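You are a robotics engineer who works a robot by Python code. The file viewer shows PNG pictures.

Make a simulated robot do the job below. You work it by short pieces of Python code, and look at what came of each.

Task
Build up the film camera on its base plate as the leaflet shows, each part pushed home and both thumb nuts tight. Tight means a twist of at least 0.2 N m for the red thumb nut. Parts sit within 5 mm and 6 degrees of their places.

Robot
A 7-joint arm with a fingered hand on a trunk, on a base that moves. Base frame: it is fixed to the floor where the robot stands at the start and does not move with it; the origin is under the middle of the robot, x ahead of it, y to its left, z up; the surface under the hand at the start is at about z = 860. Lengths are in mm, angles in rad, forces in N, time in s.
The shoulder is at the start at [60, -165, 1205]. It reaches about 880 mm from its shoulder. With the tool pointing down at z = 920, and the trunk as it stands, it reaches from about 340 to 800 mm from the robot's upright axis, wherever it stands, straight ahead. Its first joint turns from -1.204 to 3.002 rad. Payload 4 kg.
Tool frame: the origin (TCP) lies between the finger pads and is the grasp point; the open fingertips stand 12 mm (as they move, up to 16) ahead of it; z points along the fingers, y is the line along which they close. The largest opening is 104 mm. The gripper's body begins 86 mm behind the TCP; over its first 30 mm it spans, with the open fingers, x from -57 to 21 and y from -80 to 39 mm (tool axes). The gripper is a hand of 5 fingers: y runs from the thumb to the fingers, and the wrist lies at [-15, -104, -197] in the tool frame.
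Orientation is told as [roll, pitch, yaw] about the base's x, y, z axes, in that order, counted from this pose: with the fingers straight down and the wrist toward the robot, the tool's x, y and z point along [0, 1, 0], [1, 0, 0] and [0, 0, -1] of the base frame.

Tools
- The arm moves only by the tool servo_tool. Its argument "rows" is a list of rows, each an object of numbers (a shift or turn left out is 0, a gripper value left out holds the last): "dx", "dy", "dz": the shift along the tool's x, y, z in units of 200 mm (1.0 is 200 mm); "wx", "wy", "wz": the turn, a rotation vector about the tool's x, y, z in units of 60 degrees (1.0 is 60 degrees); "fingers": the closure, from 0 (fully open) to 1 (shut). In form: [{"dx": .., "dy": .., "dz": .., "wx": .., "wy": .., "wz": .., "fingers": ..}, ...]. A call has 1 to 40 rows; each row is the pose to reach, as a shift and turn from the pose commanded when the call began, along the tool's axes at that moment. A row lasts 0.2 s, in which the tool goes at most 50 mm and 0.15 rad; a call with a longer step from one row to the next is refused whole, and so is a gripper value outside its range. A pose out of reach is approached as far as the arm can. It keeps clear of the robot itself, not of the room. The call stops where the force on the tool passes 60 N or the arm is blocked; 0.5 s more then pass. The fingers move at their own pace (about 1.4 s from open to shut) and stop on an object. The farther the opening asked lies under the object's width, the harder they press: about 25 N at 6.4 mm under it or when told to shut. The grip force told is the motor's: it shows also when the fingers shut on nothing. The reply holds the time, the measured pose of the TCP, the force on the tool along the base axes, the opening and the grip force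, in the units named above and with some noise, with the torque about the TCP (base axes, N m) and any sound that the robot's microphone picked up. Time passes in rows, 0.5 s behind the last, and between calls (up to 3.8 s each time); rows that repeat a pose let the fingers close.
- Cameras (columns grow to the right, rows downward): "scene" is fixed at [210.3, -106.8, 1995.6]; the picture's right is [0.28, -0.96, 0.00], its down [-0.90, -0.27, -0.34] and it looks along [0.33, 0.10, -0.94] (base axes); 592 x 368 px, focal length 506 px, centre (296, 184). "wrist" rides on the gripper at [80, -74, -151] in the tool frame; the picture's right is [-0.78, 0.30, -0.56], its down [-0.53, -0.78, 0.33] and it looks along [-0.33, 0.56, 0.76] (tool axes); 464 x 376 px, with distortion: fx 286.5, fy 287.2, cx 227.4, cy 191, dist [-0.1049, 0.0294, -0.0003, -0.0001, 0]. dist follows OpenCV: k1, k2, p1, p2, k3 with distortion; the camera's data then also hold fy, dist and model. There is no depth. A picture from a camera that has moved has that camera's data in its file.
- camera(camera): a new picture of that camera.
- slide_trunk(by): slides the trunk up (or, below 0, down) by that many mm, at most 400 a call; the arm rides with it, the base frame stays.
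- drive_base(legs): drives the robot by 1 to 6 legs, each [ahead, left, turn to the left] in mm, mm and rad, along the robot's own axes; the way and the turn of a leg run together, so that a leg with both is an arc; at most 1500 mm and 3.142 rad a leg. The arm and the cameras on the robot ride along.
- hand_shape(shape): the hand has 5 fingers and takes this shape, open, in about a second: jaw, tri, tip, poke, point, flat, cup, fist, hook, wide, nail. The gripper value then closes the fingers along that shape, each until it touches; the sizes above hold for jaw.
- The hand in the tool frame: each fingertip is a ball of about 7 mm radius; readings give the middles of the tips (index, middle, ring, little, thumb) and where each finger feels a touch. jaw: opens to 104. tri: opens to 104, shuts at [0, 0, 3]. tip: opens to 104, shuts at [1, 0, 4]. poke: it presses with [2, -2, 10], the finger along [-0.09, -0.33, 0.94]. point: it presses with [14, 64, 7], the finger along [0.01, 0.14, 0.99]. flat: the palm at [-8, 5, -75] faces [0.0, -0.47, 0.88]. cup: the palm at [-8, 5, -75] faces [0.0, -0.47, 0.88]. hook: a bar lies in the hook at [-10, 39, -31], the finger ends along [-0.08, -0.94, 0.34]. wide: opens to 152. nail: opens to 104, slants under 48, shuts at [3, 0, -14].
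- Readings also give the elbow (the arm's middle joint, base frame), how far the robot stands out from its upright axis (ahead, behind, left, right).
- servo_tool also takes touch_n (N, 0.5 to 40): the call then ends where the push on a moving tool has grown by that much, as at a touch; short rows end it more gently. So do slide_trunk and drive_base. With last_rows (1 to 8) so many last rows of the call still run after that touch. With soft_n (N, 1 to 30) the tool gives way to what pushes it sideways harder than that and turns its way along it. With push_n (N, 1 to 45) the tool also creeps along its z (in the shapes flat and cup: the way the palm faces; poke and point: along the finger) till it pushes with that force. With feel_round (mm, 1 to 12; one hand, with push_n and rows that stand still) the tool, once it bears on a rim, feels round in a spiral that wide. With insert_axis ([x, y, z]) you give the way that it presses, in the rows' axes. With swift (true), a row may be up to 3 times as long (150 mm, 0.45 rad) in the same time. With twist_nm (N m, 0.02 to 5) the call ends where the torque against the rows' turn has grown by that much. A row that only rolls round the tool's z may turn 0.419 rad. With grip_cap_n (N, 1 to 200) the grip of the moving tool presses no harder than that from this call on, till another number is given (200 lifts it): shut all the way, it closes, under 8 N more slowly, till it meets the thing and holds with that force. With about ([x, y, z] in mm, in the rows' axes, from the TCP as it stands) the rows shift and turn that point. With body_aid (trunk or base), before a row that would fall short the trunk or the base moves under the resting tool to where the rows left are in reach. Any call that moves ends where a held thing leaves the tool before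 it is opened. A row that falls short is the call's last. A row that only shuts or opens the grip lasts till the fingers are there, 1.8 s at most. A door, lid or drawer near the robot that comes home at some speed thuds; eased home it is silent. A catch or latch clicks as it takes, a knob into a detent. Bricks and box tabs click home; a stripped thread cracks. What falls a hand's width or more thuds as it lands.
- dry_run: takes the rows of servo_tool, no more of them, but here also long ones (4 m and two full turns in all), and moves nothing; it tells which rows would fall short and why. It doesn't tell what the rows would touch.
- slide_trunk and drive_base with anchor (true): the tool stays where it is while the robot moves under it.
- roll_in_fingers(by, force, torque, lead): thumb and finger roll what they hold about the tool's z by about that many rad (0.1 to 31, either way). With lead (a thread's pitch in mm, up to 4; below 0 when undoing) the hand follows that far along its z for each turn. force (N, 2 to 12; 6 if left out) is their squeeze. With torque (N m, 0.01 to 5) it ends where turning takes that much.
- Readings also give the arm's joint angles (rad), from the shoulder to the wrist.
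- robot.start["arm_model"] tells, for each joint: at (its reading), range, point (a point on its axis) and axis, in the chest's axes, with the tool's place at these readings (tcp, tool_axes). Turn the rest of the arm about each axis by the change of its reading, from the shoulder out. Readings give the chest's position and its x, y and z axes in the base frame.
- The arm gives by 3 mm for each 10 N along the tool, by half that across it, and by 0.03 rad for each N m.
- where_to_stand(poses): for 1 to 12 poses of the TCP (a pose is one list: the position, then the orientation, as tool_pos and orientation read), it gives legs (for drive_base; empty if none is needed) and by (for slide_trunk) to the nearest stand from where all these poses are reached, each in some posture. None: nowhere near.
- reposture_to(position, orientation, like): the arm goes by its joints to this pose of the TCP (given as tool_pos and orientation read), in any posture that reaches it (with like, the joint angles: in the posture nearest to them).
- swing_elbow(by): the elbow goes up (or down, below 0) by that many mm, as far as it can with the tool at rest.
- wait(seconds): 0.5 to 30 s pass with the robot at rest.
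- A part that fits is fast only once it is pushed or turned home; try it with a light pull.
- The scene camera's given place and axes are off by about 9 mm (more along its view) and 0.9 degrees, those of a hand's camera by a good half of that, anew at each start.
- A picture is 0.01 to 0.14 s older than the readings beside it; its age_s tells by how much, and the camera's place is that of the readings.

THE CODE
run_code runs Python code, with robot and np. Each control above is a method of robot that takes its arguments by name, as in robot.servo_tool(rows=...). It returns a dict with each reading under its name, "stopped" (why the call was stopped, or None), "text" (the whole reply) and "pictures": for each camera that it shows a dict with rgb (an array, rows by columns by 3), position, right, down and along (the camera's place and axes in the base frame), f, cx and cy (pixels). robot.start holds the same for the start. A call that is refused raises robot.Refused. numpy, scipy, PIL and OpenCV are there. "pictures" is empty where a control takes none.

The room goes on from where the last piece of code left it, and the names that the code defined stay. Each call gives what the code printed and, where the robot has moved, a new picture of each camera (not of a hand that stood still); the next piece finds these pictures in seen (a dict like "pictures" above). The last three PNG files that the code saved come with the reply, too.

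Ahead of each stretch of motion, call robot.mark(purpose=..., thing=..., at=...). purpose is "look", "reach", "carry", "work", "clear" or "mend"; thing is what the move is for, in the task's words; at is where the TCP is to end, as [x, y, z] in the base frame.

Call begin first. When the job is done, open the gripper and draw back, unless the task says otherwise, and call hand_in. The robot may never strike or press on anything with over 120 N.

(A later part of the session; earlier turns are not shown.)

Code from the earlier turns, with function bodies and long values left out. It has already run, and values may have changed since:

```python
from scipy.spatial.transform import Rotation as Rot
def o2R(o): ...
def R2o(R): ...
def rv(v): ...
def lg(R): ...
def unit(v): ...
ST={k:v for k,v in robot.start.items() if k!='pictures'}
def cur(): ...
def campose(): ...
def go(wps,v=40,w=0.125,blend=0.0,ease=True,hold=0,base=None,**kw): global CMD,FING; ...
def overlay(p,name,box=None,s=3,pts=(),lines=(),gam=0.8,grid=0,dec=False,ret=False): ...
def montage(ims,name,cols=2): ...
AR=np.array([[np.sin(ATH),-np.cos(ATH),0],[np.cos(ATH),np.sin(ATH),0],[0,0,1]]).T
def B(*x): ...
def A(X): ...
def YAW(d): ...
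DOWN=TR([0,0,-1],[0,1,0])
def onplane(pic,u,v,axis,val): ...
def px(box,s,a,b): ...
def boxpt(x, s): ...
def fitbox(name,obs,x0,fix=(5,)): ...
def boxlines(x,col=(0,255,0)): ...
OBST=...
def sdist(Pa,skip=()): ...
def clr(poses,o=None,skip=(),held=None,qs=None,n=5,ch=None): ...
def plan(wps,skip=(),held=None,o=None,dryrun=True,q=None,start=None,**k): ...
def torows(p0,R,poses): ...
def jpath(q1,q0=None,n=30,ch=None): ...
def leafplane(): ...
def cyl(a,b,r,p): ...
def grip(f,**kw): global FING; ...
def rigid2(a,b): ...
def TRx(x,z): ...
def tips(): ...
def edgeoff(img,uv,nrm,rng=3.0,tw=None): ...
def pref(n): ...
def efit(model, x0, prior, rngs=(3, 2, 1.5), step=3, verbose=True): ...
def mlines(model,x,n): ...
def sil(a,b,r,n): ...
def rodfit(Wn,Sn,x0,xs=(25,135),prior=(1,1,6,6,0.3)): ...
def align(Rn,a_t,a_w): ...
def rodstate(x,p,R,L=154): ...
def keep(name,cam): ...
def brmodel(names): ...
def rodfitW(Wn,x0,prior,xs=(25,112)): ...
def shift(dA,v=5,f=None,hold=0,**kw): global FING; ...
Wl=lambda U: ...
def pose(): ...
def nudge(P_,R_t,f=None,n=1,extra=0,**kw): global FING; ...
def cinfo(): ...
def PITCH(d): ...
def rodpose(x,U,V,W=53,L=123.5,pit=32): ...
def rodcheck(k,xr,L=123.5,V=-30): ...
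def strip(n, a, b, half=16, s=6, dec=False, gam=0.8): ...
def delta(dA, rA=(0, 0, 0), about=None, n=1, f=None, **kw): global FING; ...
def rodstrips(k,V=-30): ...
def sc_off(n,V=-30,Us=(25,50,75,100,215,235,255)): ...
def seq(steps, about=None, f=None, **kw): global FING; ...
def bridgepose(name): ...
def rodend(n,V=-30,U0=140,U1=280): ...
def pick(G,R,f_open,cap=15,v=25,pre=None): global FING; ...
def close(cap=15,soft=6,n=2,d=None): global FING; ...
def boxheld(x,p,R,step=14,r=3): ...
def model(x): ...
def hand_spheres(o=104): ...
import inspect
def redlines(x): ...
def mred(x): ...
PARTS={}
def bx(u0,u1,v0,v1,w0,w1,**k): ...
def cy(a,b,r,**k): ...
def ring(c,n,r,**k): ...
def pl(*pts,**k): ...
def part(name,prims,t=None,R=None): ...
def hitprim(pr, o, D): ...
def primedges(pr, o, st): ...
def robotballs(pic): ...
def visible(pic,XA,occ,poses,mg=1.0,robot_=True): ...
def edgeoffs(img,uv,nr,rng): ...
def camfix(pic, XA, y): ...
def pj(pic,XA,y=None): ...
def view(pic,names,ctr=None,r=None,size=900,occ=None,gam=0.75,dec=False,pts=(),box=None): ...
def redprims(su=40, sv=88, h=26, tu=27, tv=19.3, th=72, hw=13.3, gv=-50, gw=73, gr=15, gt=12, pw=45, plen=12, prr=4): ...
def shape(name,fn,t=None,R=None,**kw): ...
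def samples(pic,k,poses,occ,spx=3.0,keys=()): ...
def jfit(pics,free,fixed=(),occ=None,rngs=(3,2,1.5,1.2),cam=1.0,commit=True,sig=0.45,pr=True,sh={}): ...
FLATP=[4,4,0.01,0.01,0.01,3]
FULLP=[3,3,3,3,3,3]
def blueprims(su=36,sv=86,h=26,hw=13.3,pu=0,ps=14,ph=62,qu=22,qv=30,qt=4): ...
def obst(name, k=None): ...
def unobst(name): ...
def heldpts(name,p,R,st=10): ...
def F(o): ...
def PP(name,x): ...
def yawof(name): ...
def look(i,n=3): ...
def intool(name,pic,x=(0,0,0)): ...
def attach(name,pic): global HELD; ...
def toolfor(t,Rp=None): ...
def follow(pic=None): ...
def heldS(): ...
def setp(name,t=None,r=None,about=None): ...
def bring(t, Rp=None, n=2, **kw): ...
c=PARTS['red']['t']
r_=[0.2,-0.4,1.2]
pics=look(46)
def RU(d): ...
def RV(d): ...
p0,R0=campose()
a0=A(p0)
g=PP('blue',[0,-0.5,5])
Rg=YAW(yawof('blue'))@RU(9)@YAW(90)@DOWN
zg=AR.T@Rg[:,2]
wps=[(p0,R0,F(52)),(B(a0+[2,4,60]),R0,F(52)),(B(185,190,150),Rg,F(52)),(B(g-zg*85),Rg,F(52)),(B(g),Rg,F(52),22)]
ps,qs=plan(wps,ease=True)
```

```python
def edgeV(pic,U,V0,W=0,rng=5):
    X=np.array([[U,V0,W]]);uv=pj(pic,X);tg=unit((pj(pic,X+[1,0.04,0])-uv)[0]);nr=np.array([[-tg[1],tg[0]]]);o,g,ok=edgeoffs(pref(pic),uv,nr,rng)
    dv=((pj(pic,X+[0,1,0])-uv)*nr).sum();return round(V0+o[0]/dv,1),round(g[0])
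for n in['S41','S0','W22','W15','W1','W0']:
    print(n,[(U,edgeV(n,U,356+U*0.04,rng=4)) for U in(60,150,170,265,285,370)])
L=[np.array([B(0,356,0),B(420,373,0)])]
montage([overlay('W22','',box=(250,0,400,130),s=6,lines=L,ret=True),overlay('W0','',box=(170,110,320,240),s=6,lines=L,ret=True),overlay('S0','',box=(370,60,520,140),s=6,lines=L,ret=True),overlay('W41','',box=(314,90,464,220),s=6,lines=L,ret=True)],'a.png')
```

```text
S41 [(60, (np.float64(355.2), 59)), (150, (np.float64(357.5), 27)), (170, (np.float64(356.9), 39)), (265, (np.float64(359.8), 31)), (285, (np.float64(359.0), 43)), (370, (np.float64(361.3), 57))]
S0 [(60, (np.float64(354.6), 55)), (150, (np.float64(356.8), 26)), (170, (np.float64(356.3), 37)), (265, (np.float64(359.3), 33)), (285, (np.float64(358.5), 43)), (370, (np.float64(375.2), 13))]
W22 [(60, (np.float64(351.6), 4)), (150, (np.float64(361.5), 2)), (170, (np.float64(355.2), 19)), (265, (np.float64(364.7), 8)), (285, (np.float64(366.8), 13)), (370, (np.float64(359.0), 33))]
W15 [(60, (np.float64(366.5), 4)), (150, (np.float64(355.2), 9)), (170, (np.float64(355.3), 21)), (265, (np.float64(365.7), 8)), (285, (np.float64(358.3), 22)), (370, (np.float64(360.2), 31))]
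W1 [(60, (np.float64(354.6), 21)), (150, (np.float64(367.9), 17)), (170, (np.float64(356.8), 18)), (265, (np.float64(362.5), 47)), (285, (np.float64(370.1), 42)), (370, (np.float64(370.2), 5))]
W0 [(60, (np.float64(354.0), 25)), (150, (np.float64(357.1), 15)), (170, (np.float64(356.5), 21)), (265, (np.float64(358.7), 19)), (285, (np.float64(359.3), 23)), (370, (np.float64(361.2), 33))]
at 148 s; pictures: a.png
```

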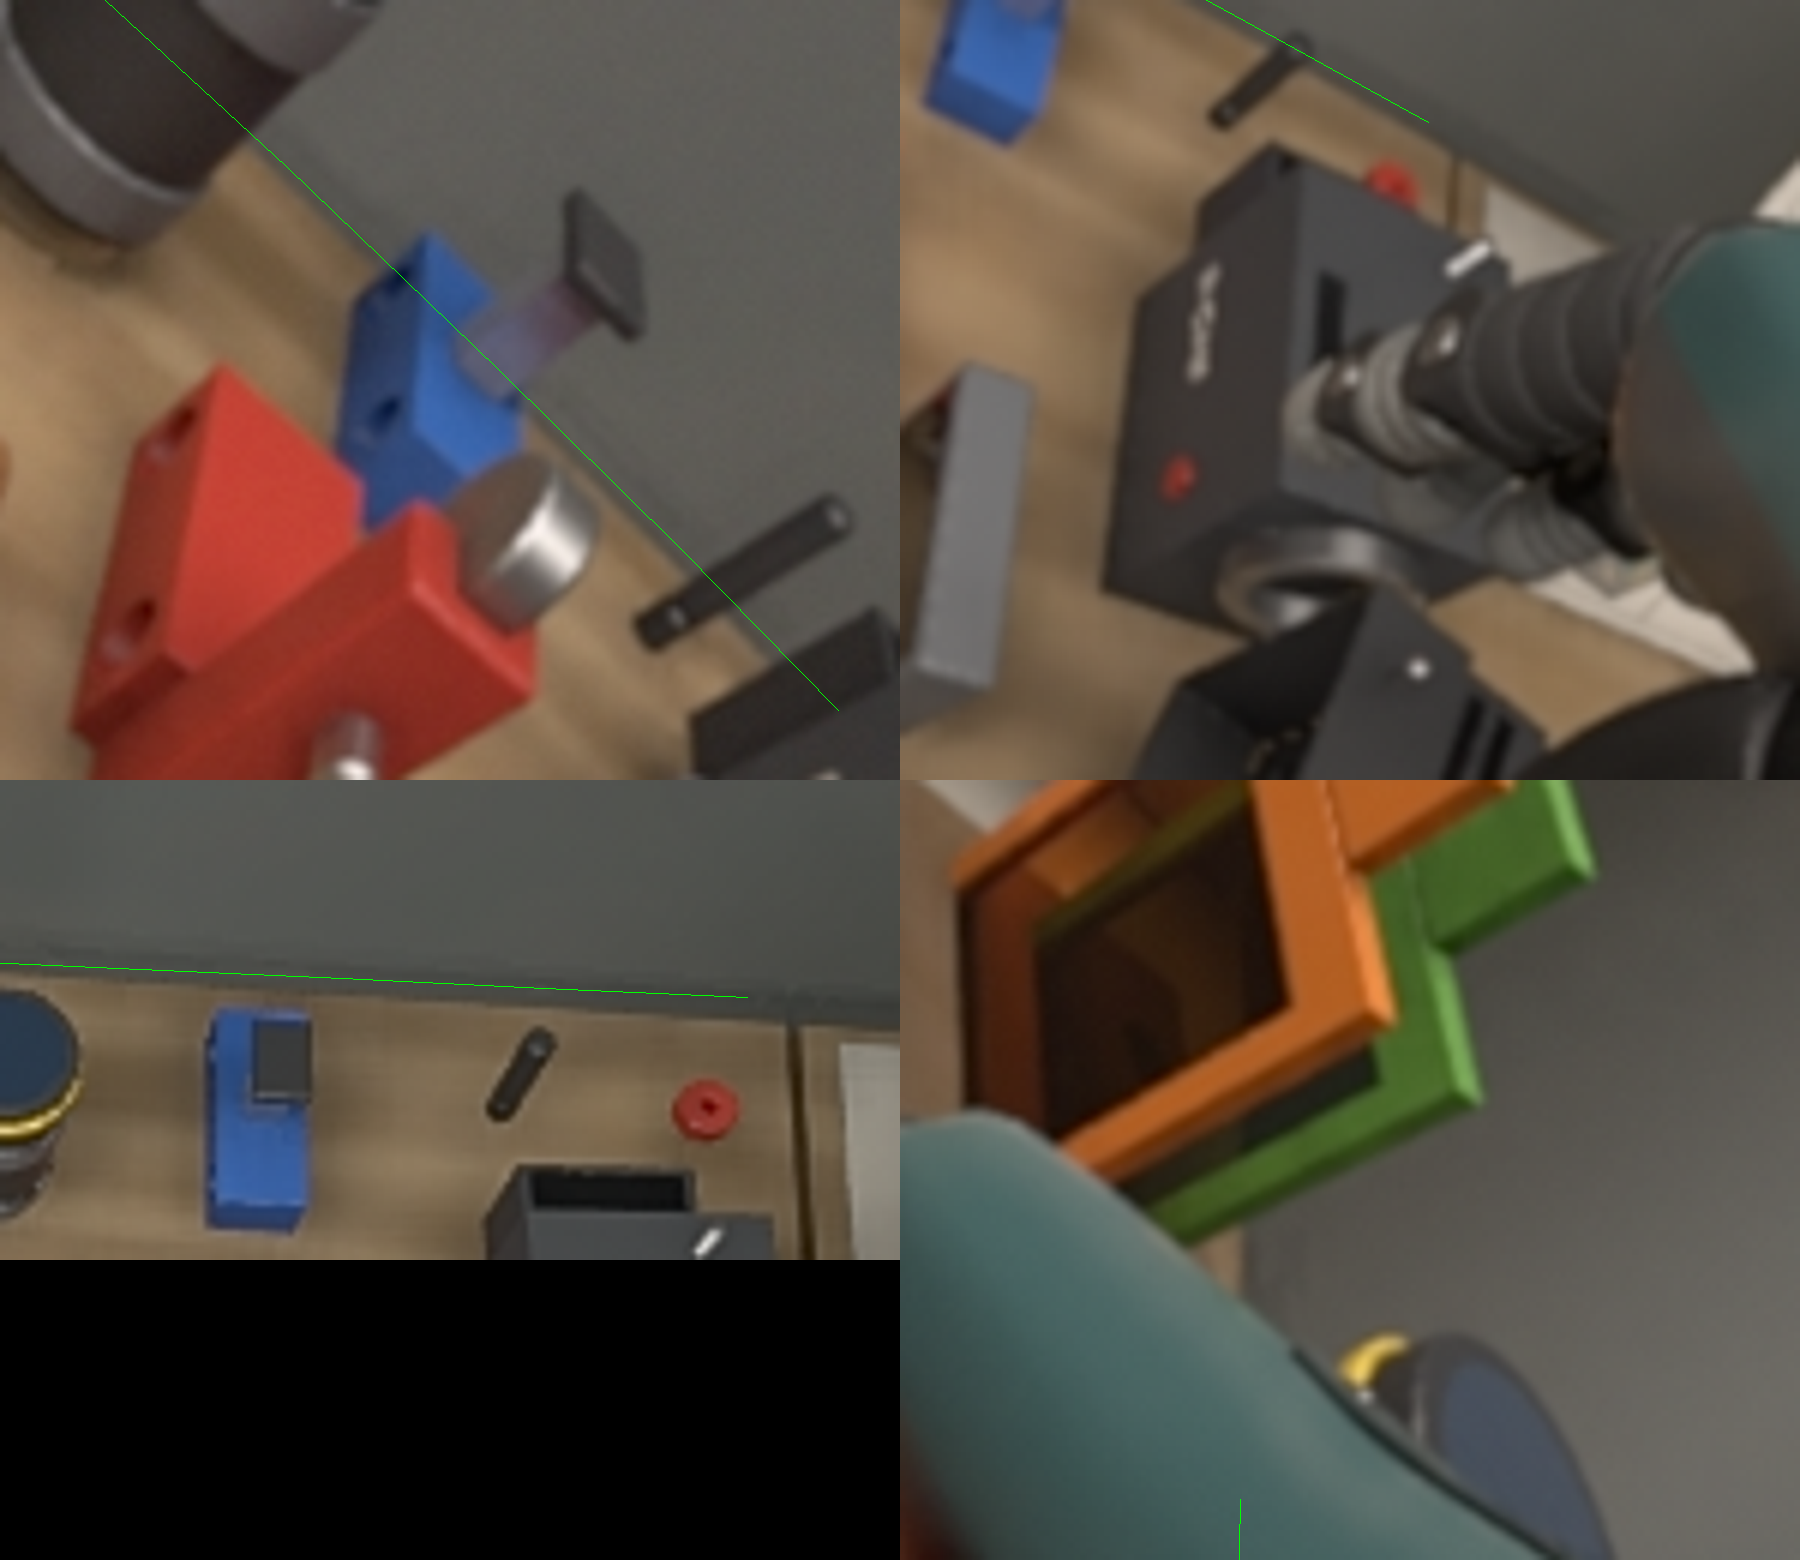

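```python
OBST['wall']=np.array([0,456.,1.26,3000,200,-100,900])
g=PP('blue',[3,-2,4.5]);Rg=YAW(yawof('blue'))@DOWN
wps1=[(p0,R0,F(52)),(p0,R0,F(52)),(B(a0+[2,4,60]),R0,F(52))]
wps2=[(B(185,185,140),YAW(25)@Rg,F(90)),(B(g+[0,-14,75]),Rg,F(100)),(B(g+[0,0,30]),Rg,F(100),25),(B(g),Rg,F(100),15)]
ps,qs=plan(wps1+wps2,dryrun=True)
clr(ps[6:],qs=qs[6:],n=8)
```

```text
rows 23 err 0.0 q [1.23, 0.78, -1.54, 0.92, 1.37, -0.62, 0.21] margin [1.55, 1.18, 0.9, 0.68, 0.8, 0.89, 1.86] elbowA [ 262.7 -119.1  314.9]
clear: [('red#0', -16, 'row0', 's5'), ('rodN', 0, 'row2', 's0'), ('wall', 2, 'row20', 's7'), ('blue#0', 2, 'row21', 's5'), ('table', 6, 'row22', 's0')]
every row is in reach

clear: [('wall', 2, 'row14', 's7'), ('blue#0', 2, 'row15', 's5'), ('table', 6, 'row16', 's0'), ('blue#2', 7, 'row15', 's11'), ('blue#1', 11, 'row16', 's11'), ('lens', 27, 'row8', 's0'), ('body', 29, 'row16', 's24'), ('ant2', 42, 'row16', 's15')]
at 148 s; pictures: scene, wrist
```

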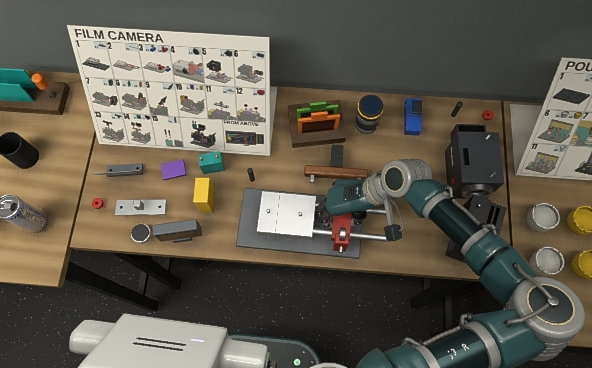

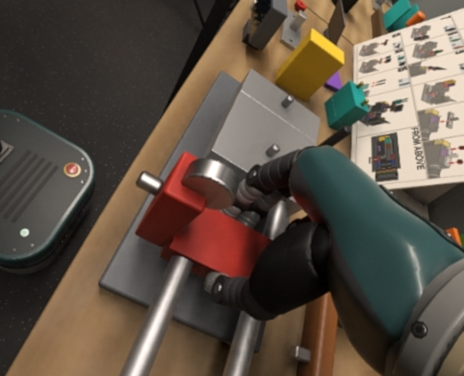

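```python
robot.mark(purpose='clear',thing='red follow focus',at=B(a0+[2,4,60]).round().tolist())
grip(F(52))
robot.mark(purpose='reach',thing='blue lens support',at=B(g).round().tolist())
go(wps1[2:]+wps2[:2]+[(B(g+[0,-3,26]),Rg,F(100),25)],base=pose())
pics=look(47)
jfit(pics,{'blue':FLATP},cam=1.0);c,Rt=intool('blue','W47');print(c,np.round(Rt,3),ST['fingertips'])
montage([view('W47',['blue'],size=1000),view('S47',['blue','red'],[160,200,50],200)],'a.png')
```

```text
t 150.6 pos [527.3, -97.2, 921.1] ori [  7.1  -0.1 101.6] F [0.7, -0.1, 0.0] T [-0.03, 0.0, 0.01] open 51.6 grip 0.1 | stop: None 
  tips [[10.1, 33.2, 4.6], [-9.5, 33.0, 3.7], [-25.2, -6.9, -55.6], [-36.3, -7.8, -62.2], [0.0, -34.7, 3.1]]
t 156.9 pos [659.6, -401.2, 978.4] ori [ -2.9  -6.1 -37.6] F [1.6, 1.8, 7.3] T [-0.18, 0.13, -0.02] open 97.7 grip 0.1 | stop: stopped in row 24: the force on the tool passed its limit at 64 N (the readings are from after the stop); the commanded pose is now the measured one {'stops so far': '1, the hardest at 64 N', 'stopped in row 24': 'the force on the tool passed its limit at 64 N (the readings are from after the stop); the commanded pose is now the measured one'}
  at [ 657.  -399.1  979.3] [   8.    -8.4 -140.6] err [-184.3 -201.    73. ] [ -4.1  -5.5 -50.6]
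blue t [214.8, 290.17, 13.0] rot [0.0, -0.0, 1.51] sd [1.43, 1.59, 0.01, 0.01, 0.01, 0.4]
   [('S47', 'blue', 84, 0.12)]
   cam {'W47': [-0.0, -0.0, -0.0, 0.0, -0.0, 0.0], 'S47': [-0.06, -0.02, 0.0, -0.0, 0.0, 0.0]}
[282.5  11.2  91.8] [[-0.6  0.8 -0. ]
 [ 0.8  0.6  0.1]
 [ 0.1  0.  -1. ]] [[8.5, 57.3, 2.4], [-8.0, 58.2, 4.1], [-24.2, -8.1, -53.1], [-36.3, -7.8, -62.2], [-0.3, -59.2, 2.5]]
at 157 s; hardest force stop 64 N; pictures: scene, wrist, a.png
```

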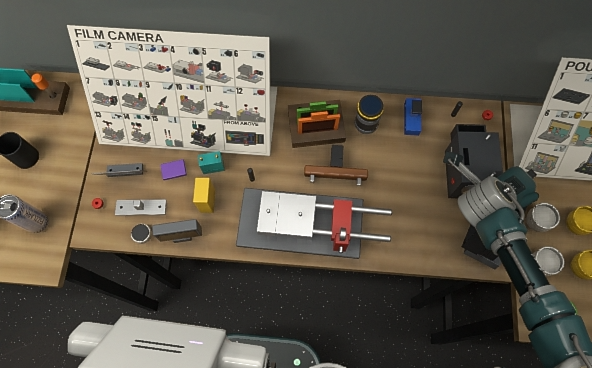

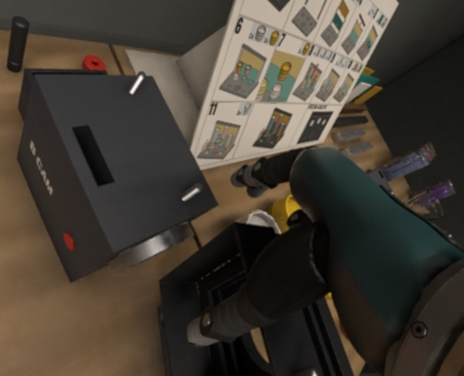

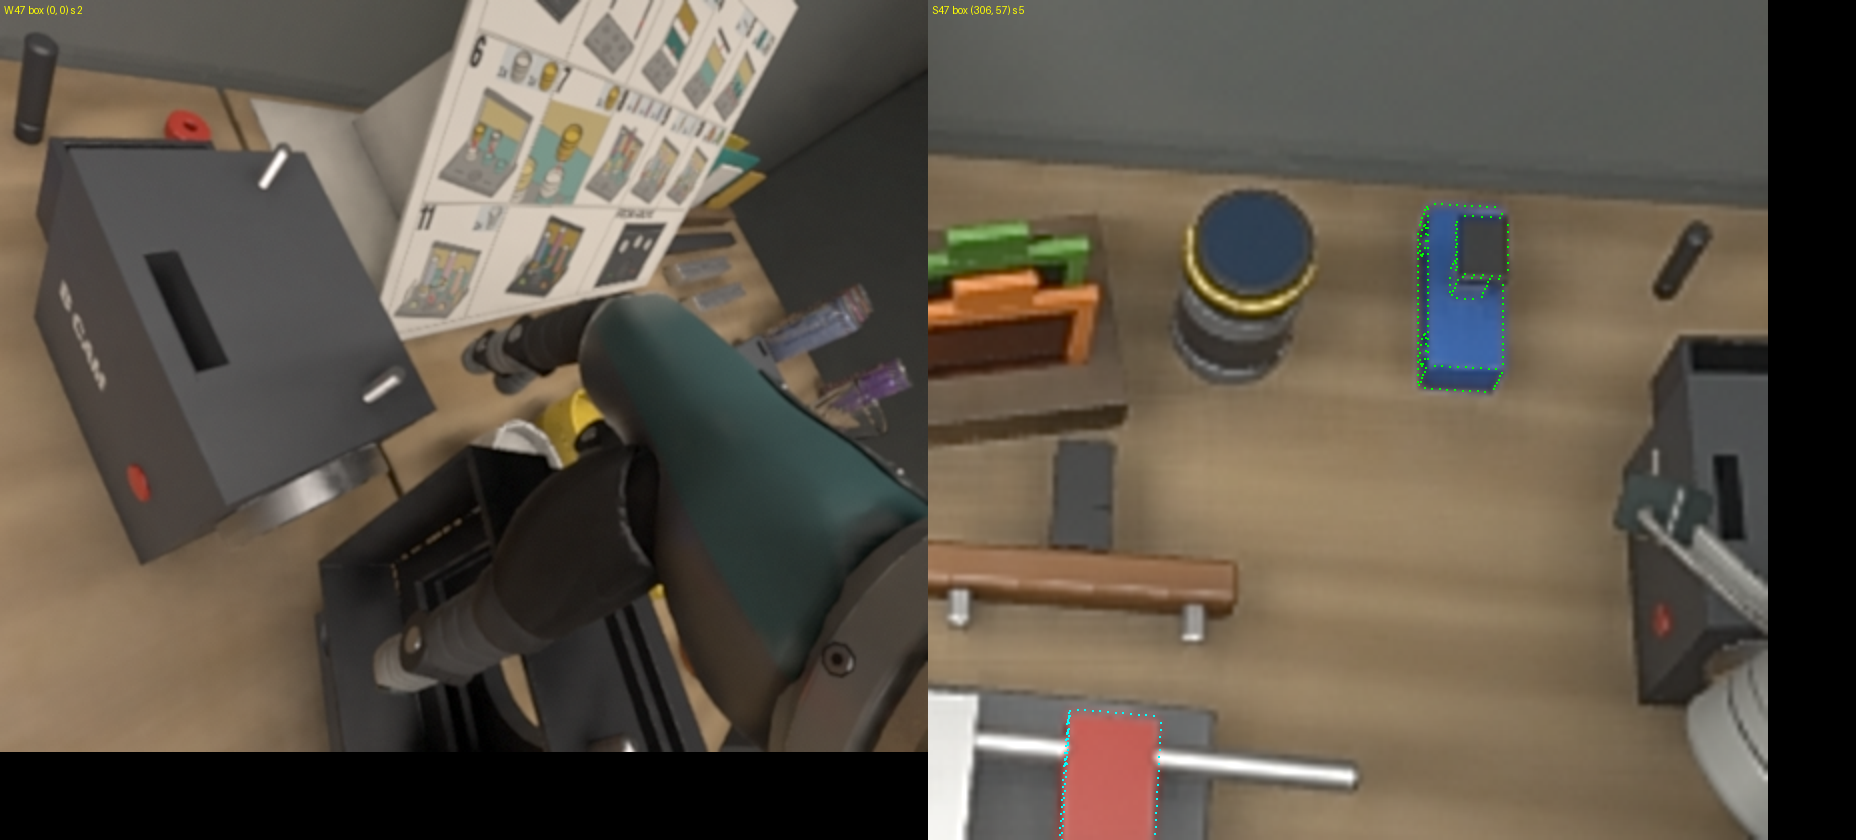

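```python
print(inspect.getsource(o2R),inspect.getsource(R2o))
R0=np.array([[0,1,0],[1,0,0],[0,0,-1.]]).T
pc,Rc=campose();p2,R2=cur();print('agree deg',np.degrees(lg(R2@Rc.T)),A(pc),np.round(AR.T@Rc,2))
print(ST['text'])
montage([overlay('S46','',box=(420,90,592,290),s=5,ret=True),overlay('S47','',box=(420,90,592,290),s=5,ret=True)],'a.png')
overlay('W47','b.png',s=4,gam=0.55)
```

```text
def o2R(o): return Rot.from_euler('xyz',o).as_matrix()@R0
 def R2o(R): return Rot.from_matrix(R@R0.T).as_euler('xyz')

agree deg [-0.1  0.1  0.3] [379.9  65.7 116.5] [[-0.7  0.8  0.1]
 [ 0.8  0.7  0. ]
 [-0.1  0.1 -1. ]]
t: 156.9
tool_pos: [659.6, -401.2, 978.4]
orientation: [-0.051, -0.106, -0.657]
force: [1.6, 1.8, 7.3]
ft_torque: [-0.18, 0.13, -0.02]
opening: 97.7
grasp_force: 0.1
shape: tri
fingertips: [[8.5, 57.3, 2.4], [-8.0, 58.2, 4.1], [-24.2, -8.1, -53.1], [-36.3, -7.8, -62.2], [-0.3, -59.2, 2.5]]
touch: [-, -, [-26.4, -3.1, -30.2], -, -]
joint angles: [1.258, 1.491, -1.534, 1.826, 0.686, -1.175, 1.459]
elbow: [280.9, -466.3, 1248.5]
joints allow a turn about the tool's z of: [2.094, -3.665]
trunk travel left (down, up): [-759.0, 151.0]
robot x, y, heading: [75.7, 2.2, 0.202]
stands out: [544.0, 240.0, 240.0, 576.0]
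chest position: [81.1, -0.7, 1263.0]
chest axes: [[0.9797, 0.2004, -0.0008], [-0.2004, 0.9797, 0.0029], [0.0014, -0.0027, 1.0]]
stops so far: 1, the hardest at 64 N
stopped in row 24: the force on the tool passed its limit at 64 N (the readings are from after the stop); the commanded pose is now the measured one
at 157 s; pictures: a.png, b.png
```

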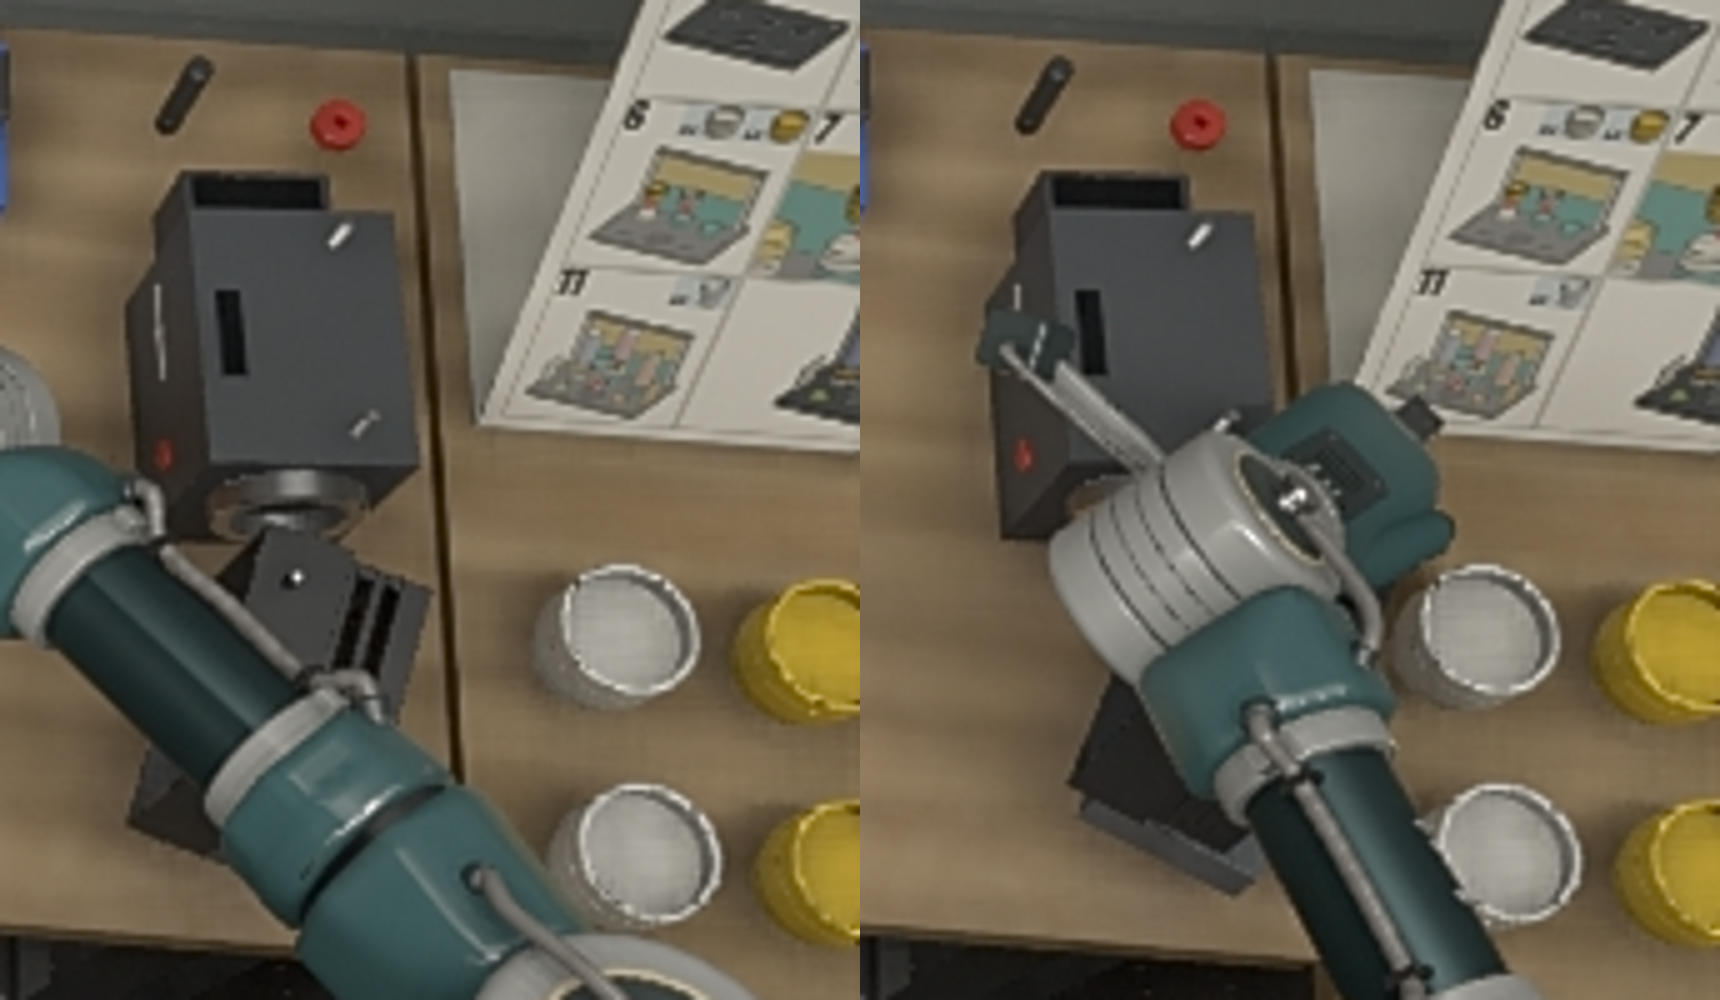

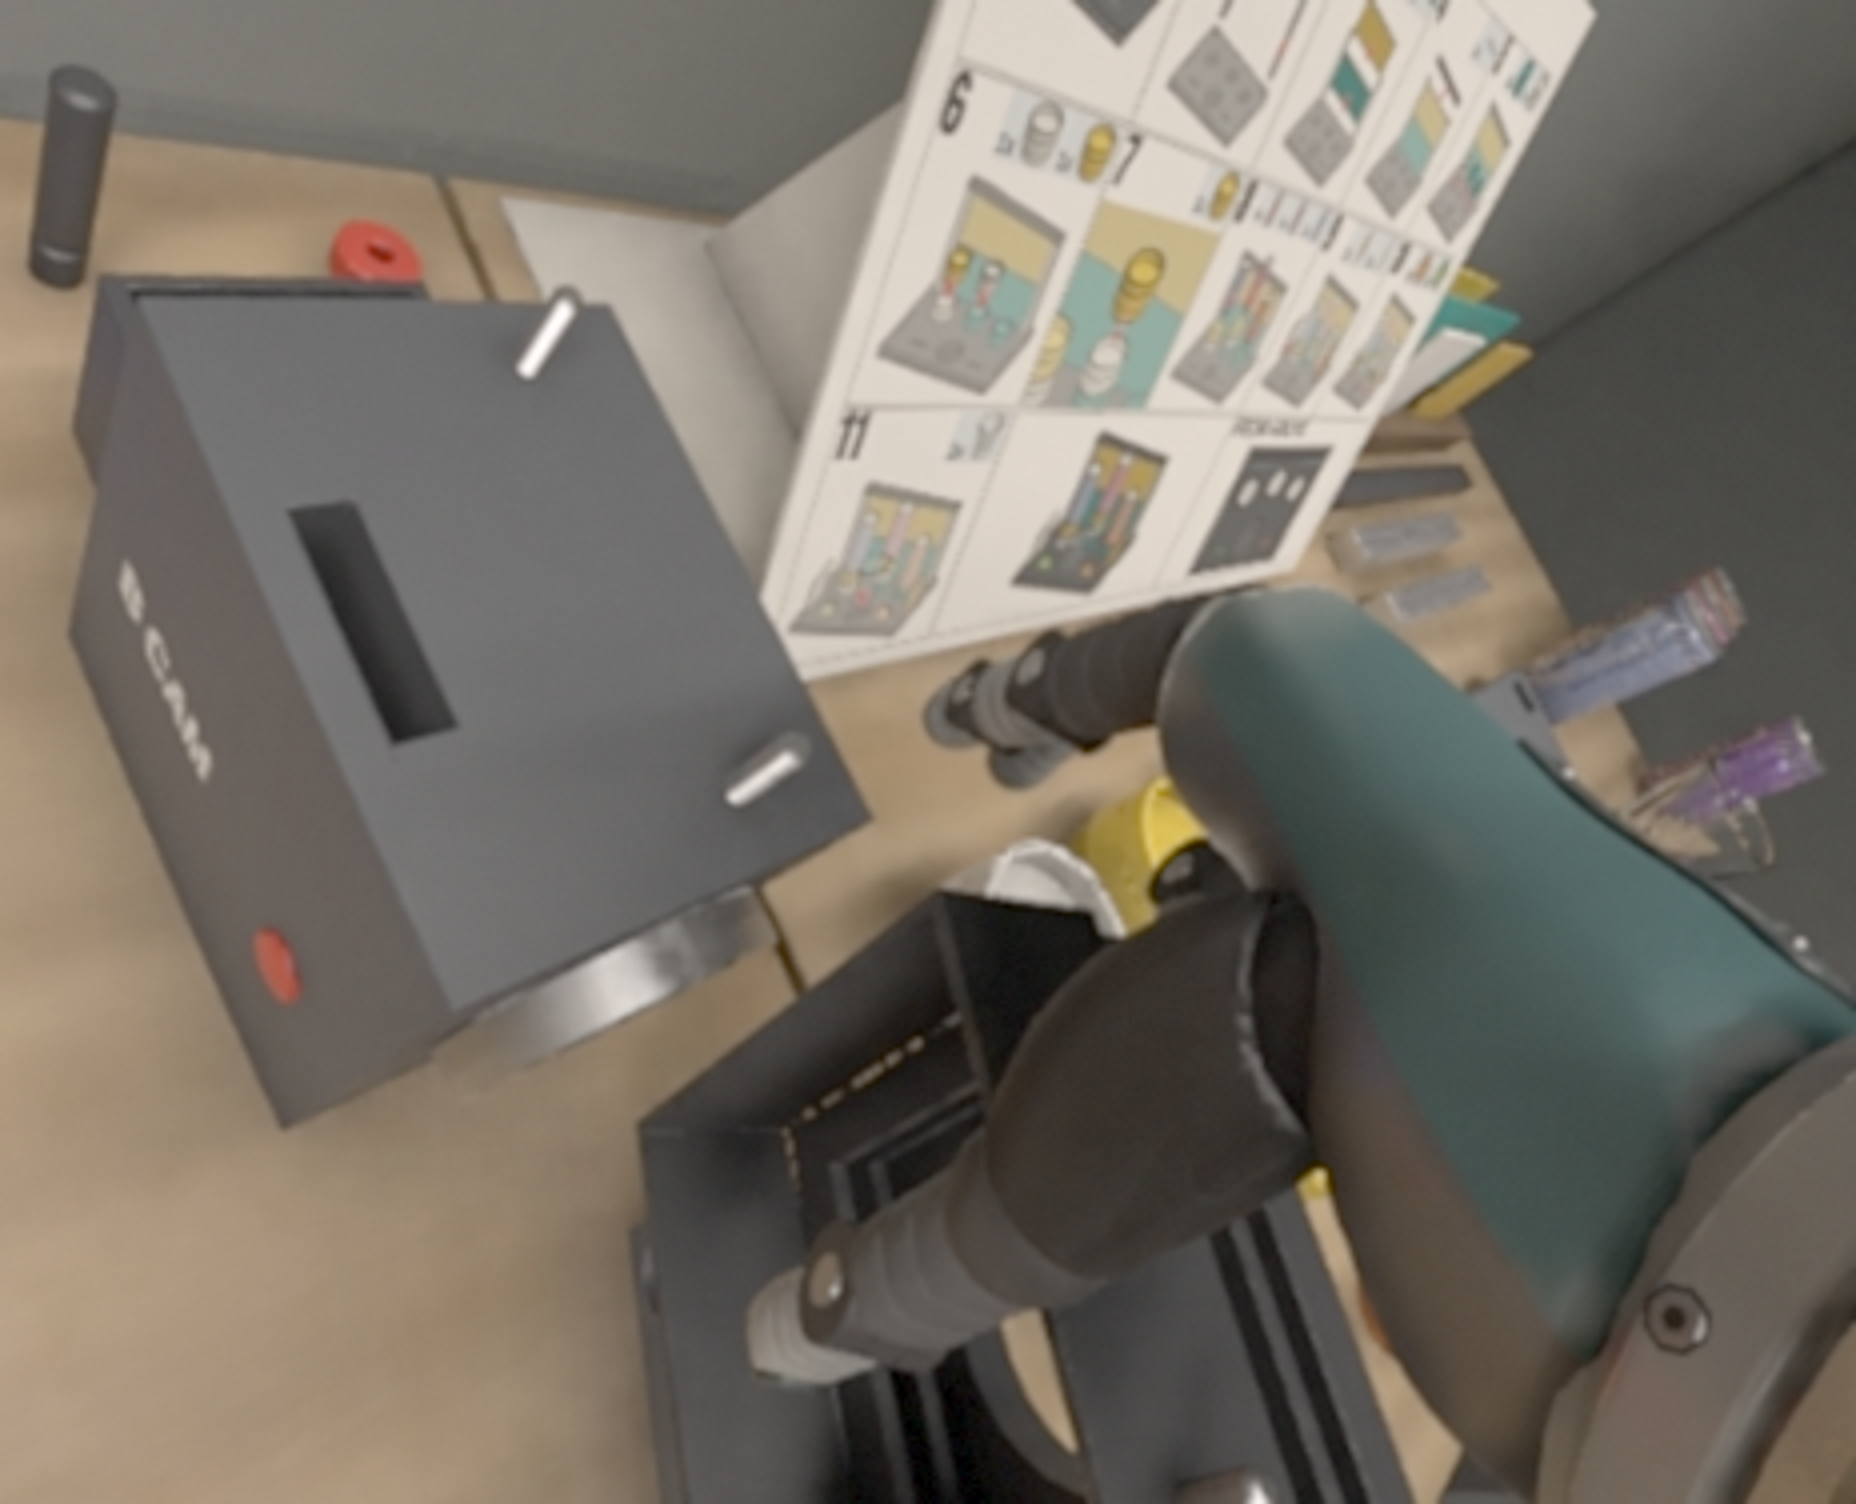

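```python
RREF=np.array([[0,1,0],[1,0,0],[0,0,-1.]]).T
def o2R(o): return Rot.from_euler('xyz',o).as_matrix()@np.array([[0,1,0],[1,0,0],[0,0,-1.]]).T
def R2o(R): return Rot.from_matrix(R@np.array([[0,1,0],[1,0,0],[0,0,-1.]])).as_euler('xyz')
def pose():
    p,R=campose();p2,R2=cur();d=lg(R2@R.T)
    assert np.linalg.norm(p-p2)<8 and np.linalg.norm(d)<0.03,('pose readings disagree',p-p2,d)
    return (p+p2)/2,rv(0.5*d)@R
print(A(pose()[0]))
overlay('W32','a.png',s=4,gam=0.55);overlay('W33','b.png',s=4,gam=0.55)
montage([overlay(n,'',box=(435,180,520,280),s=10,gam=0.55,ret=True) for n in('S40','S47')],'c.png')
```

```text
[381.2  66.8 116.1]
at 157 s; pictures: a.png, b.png, c.png
```

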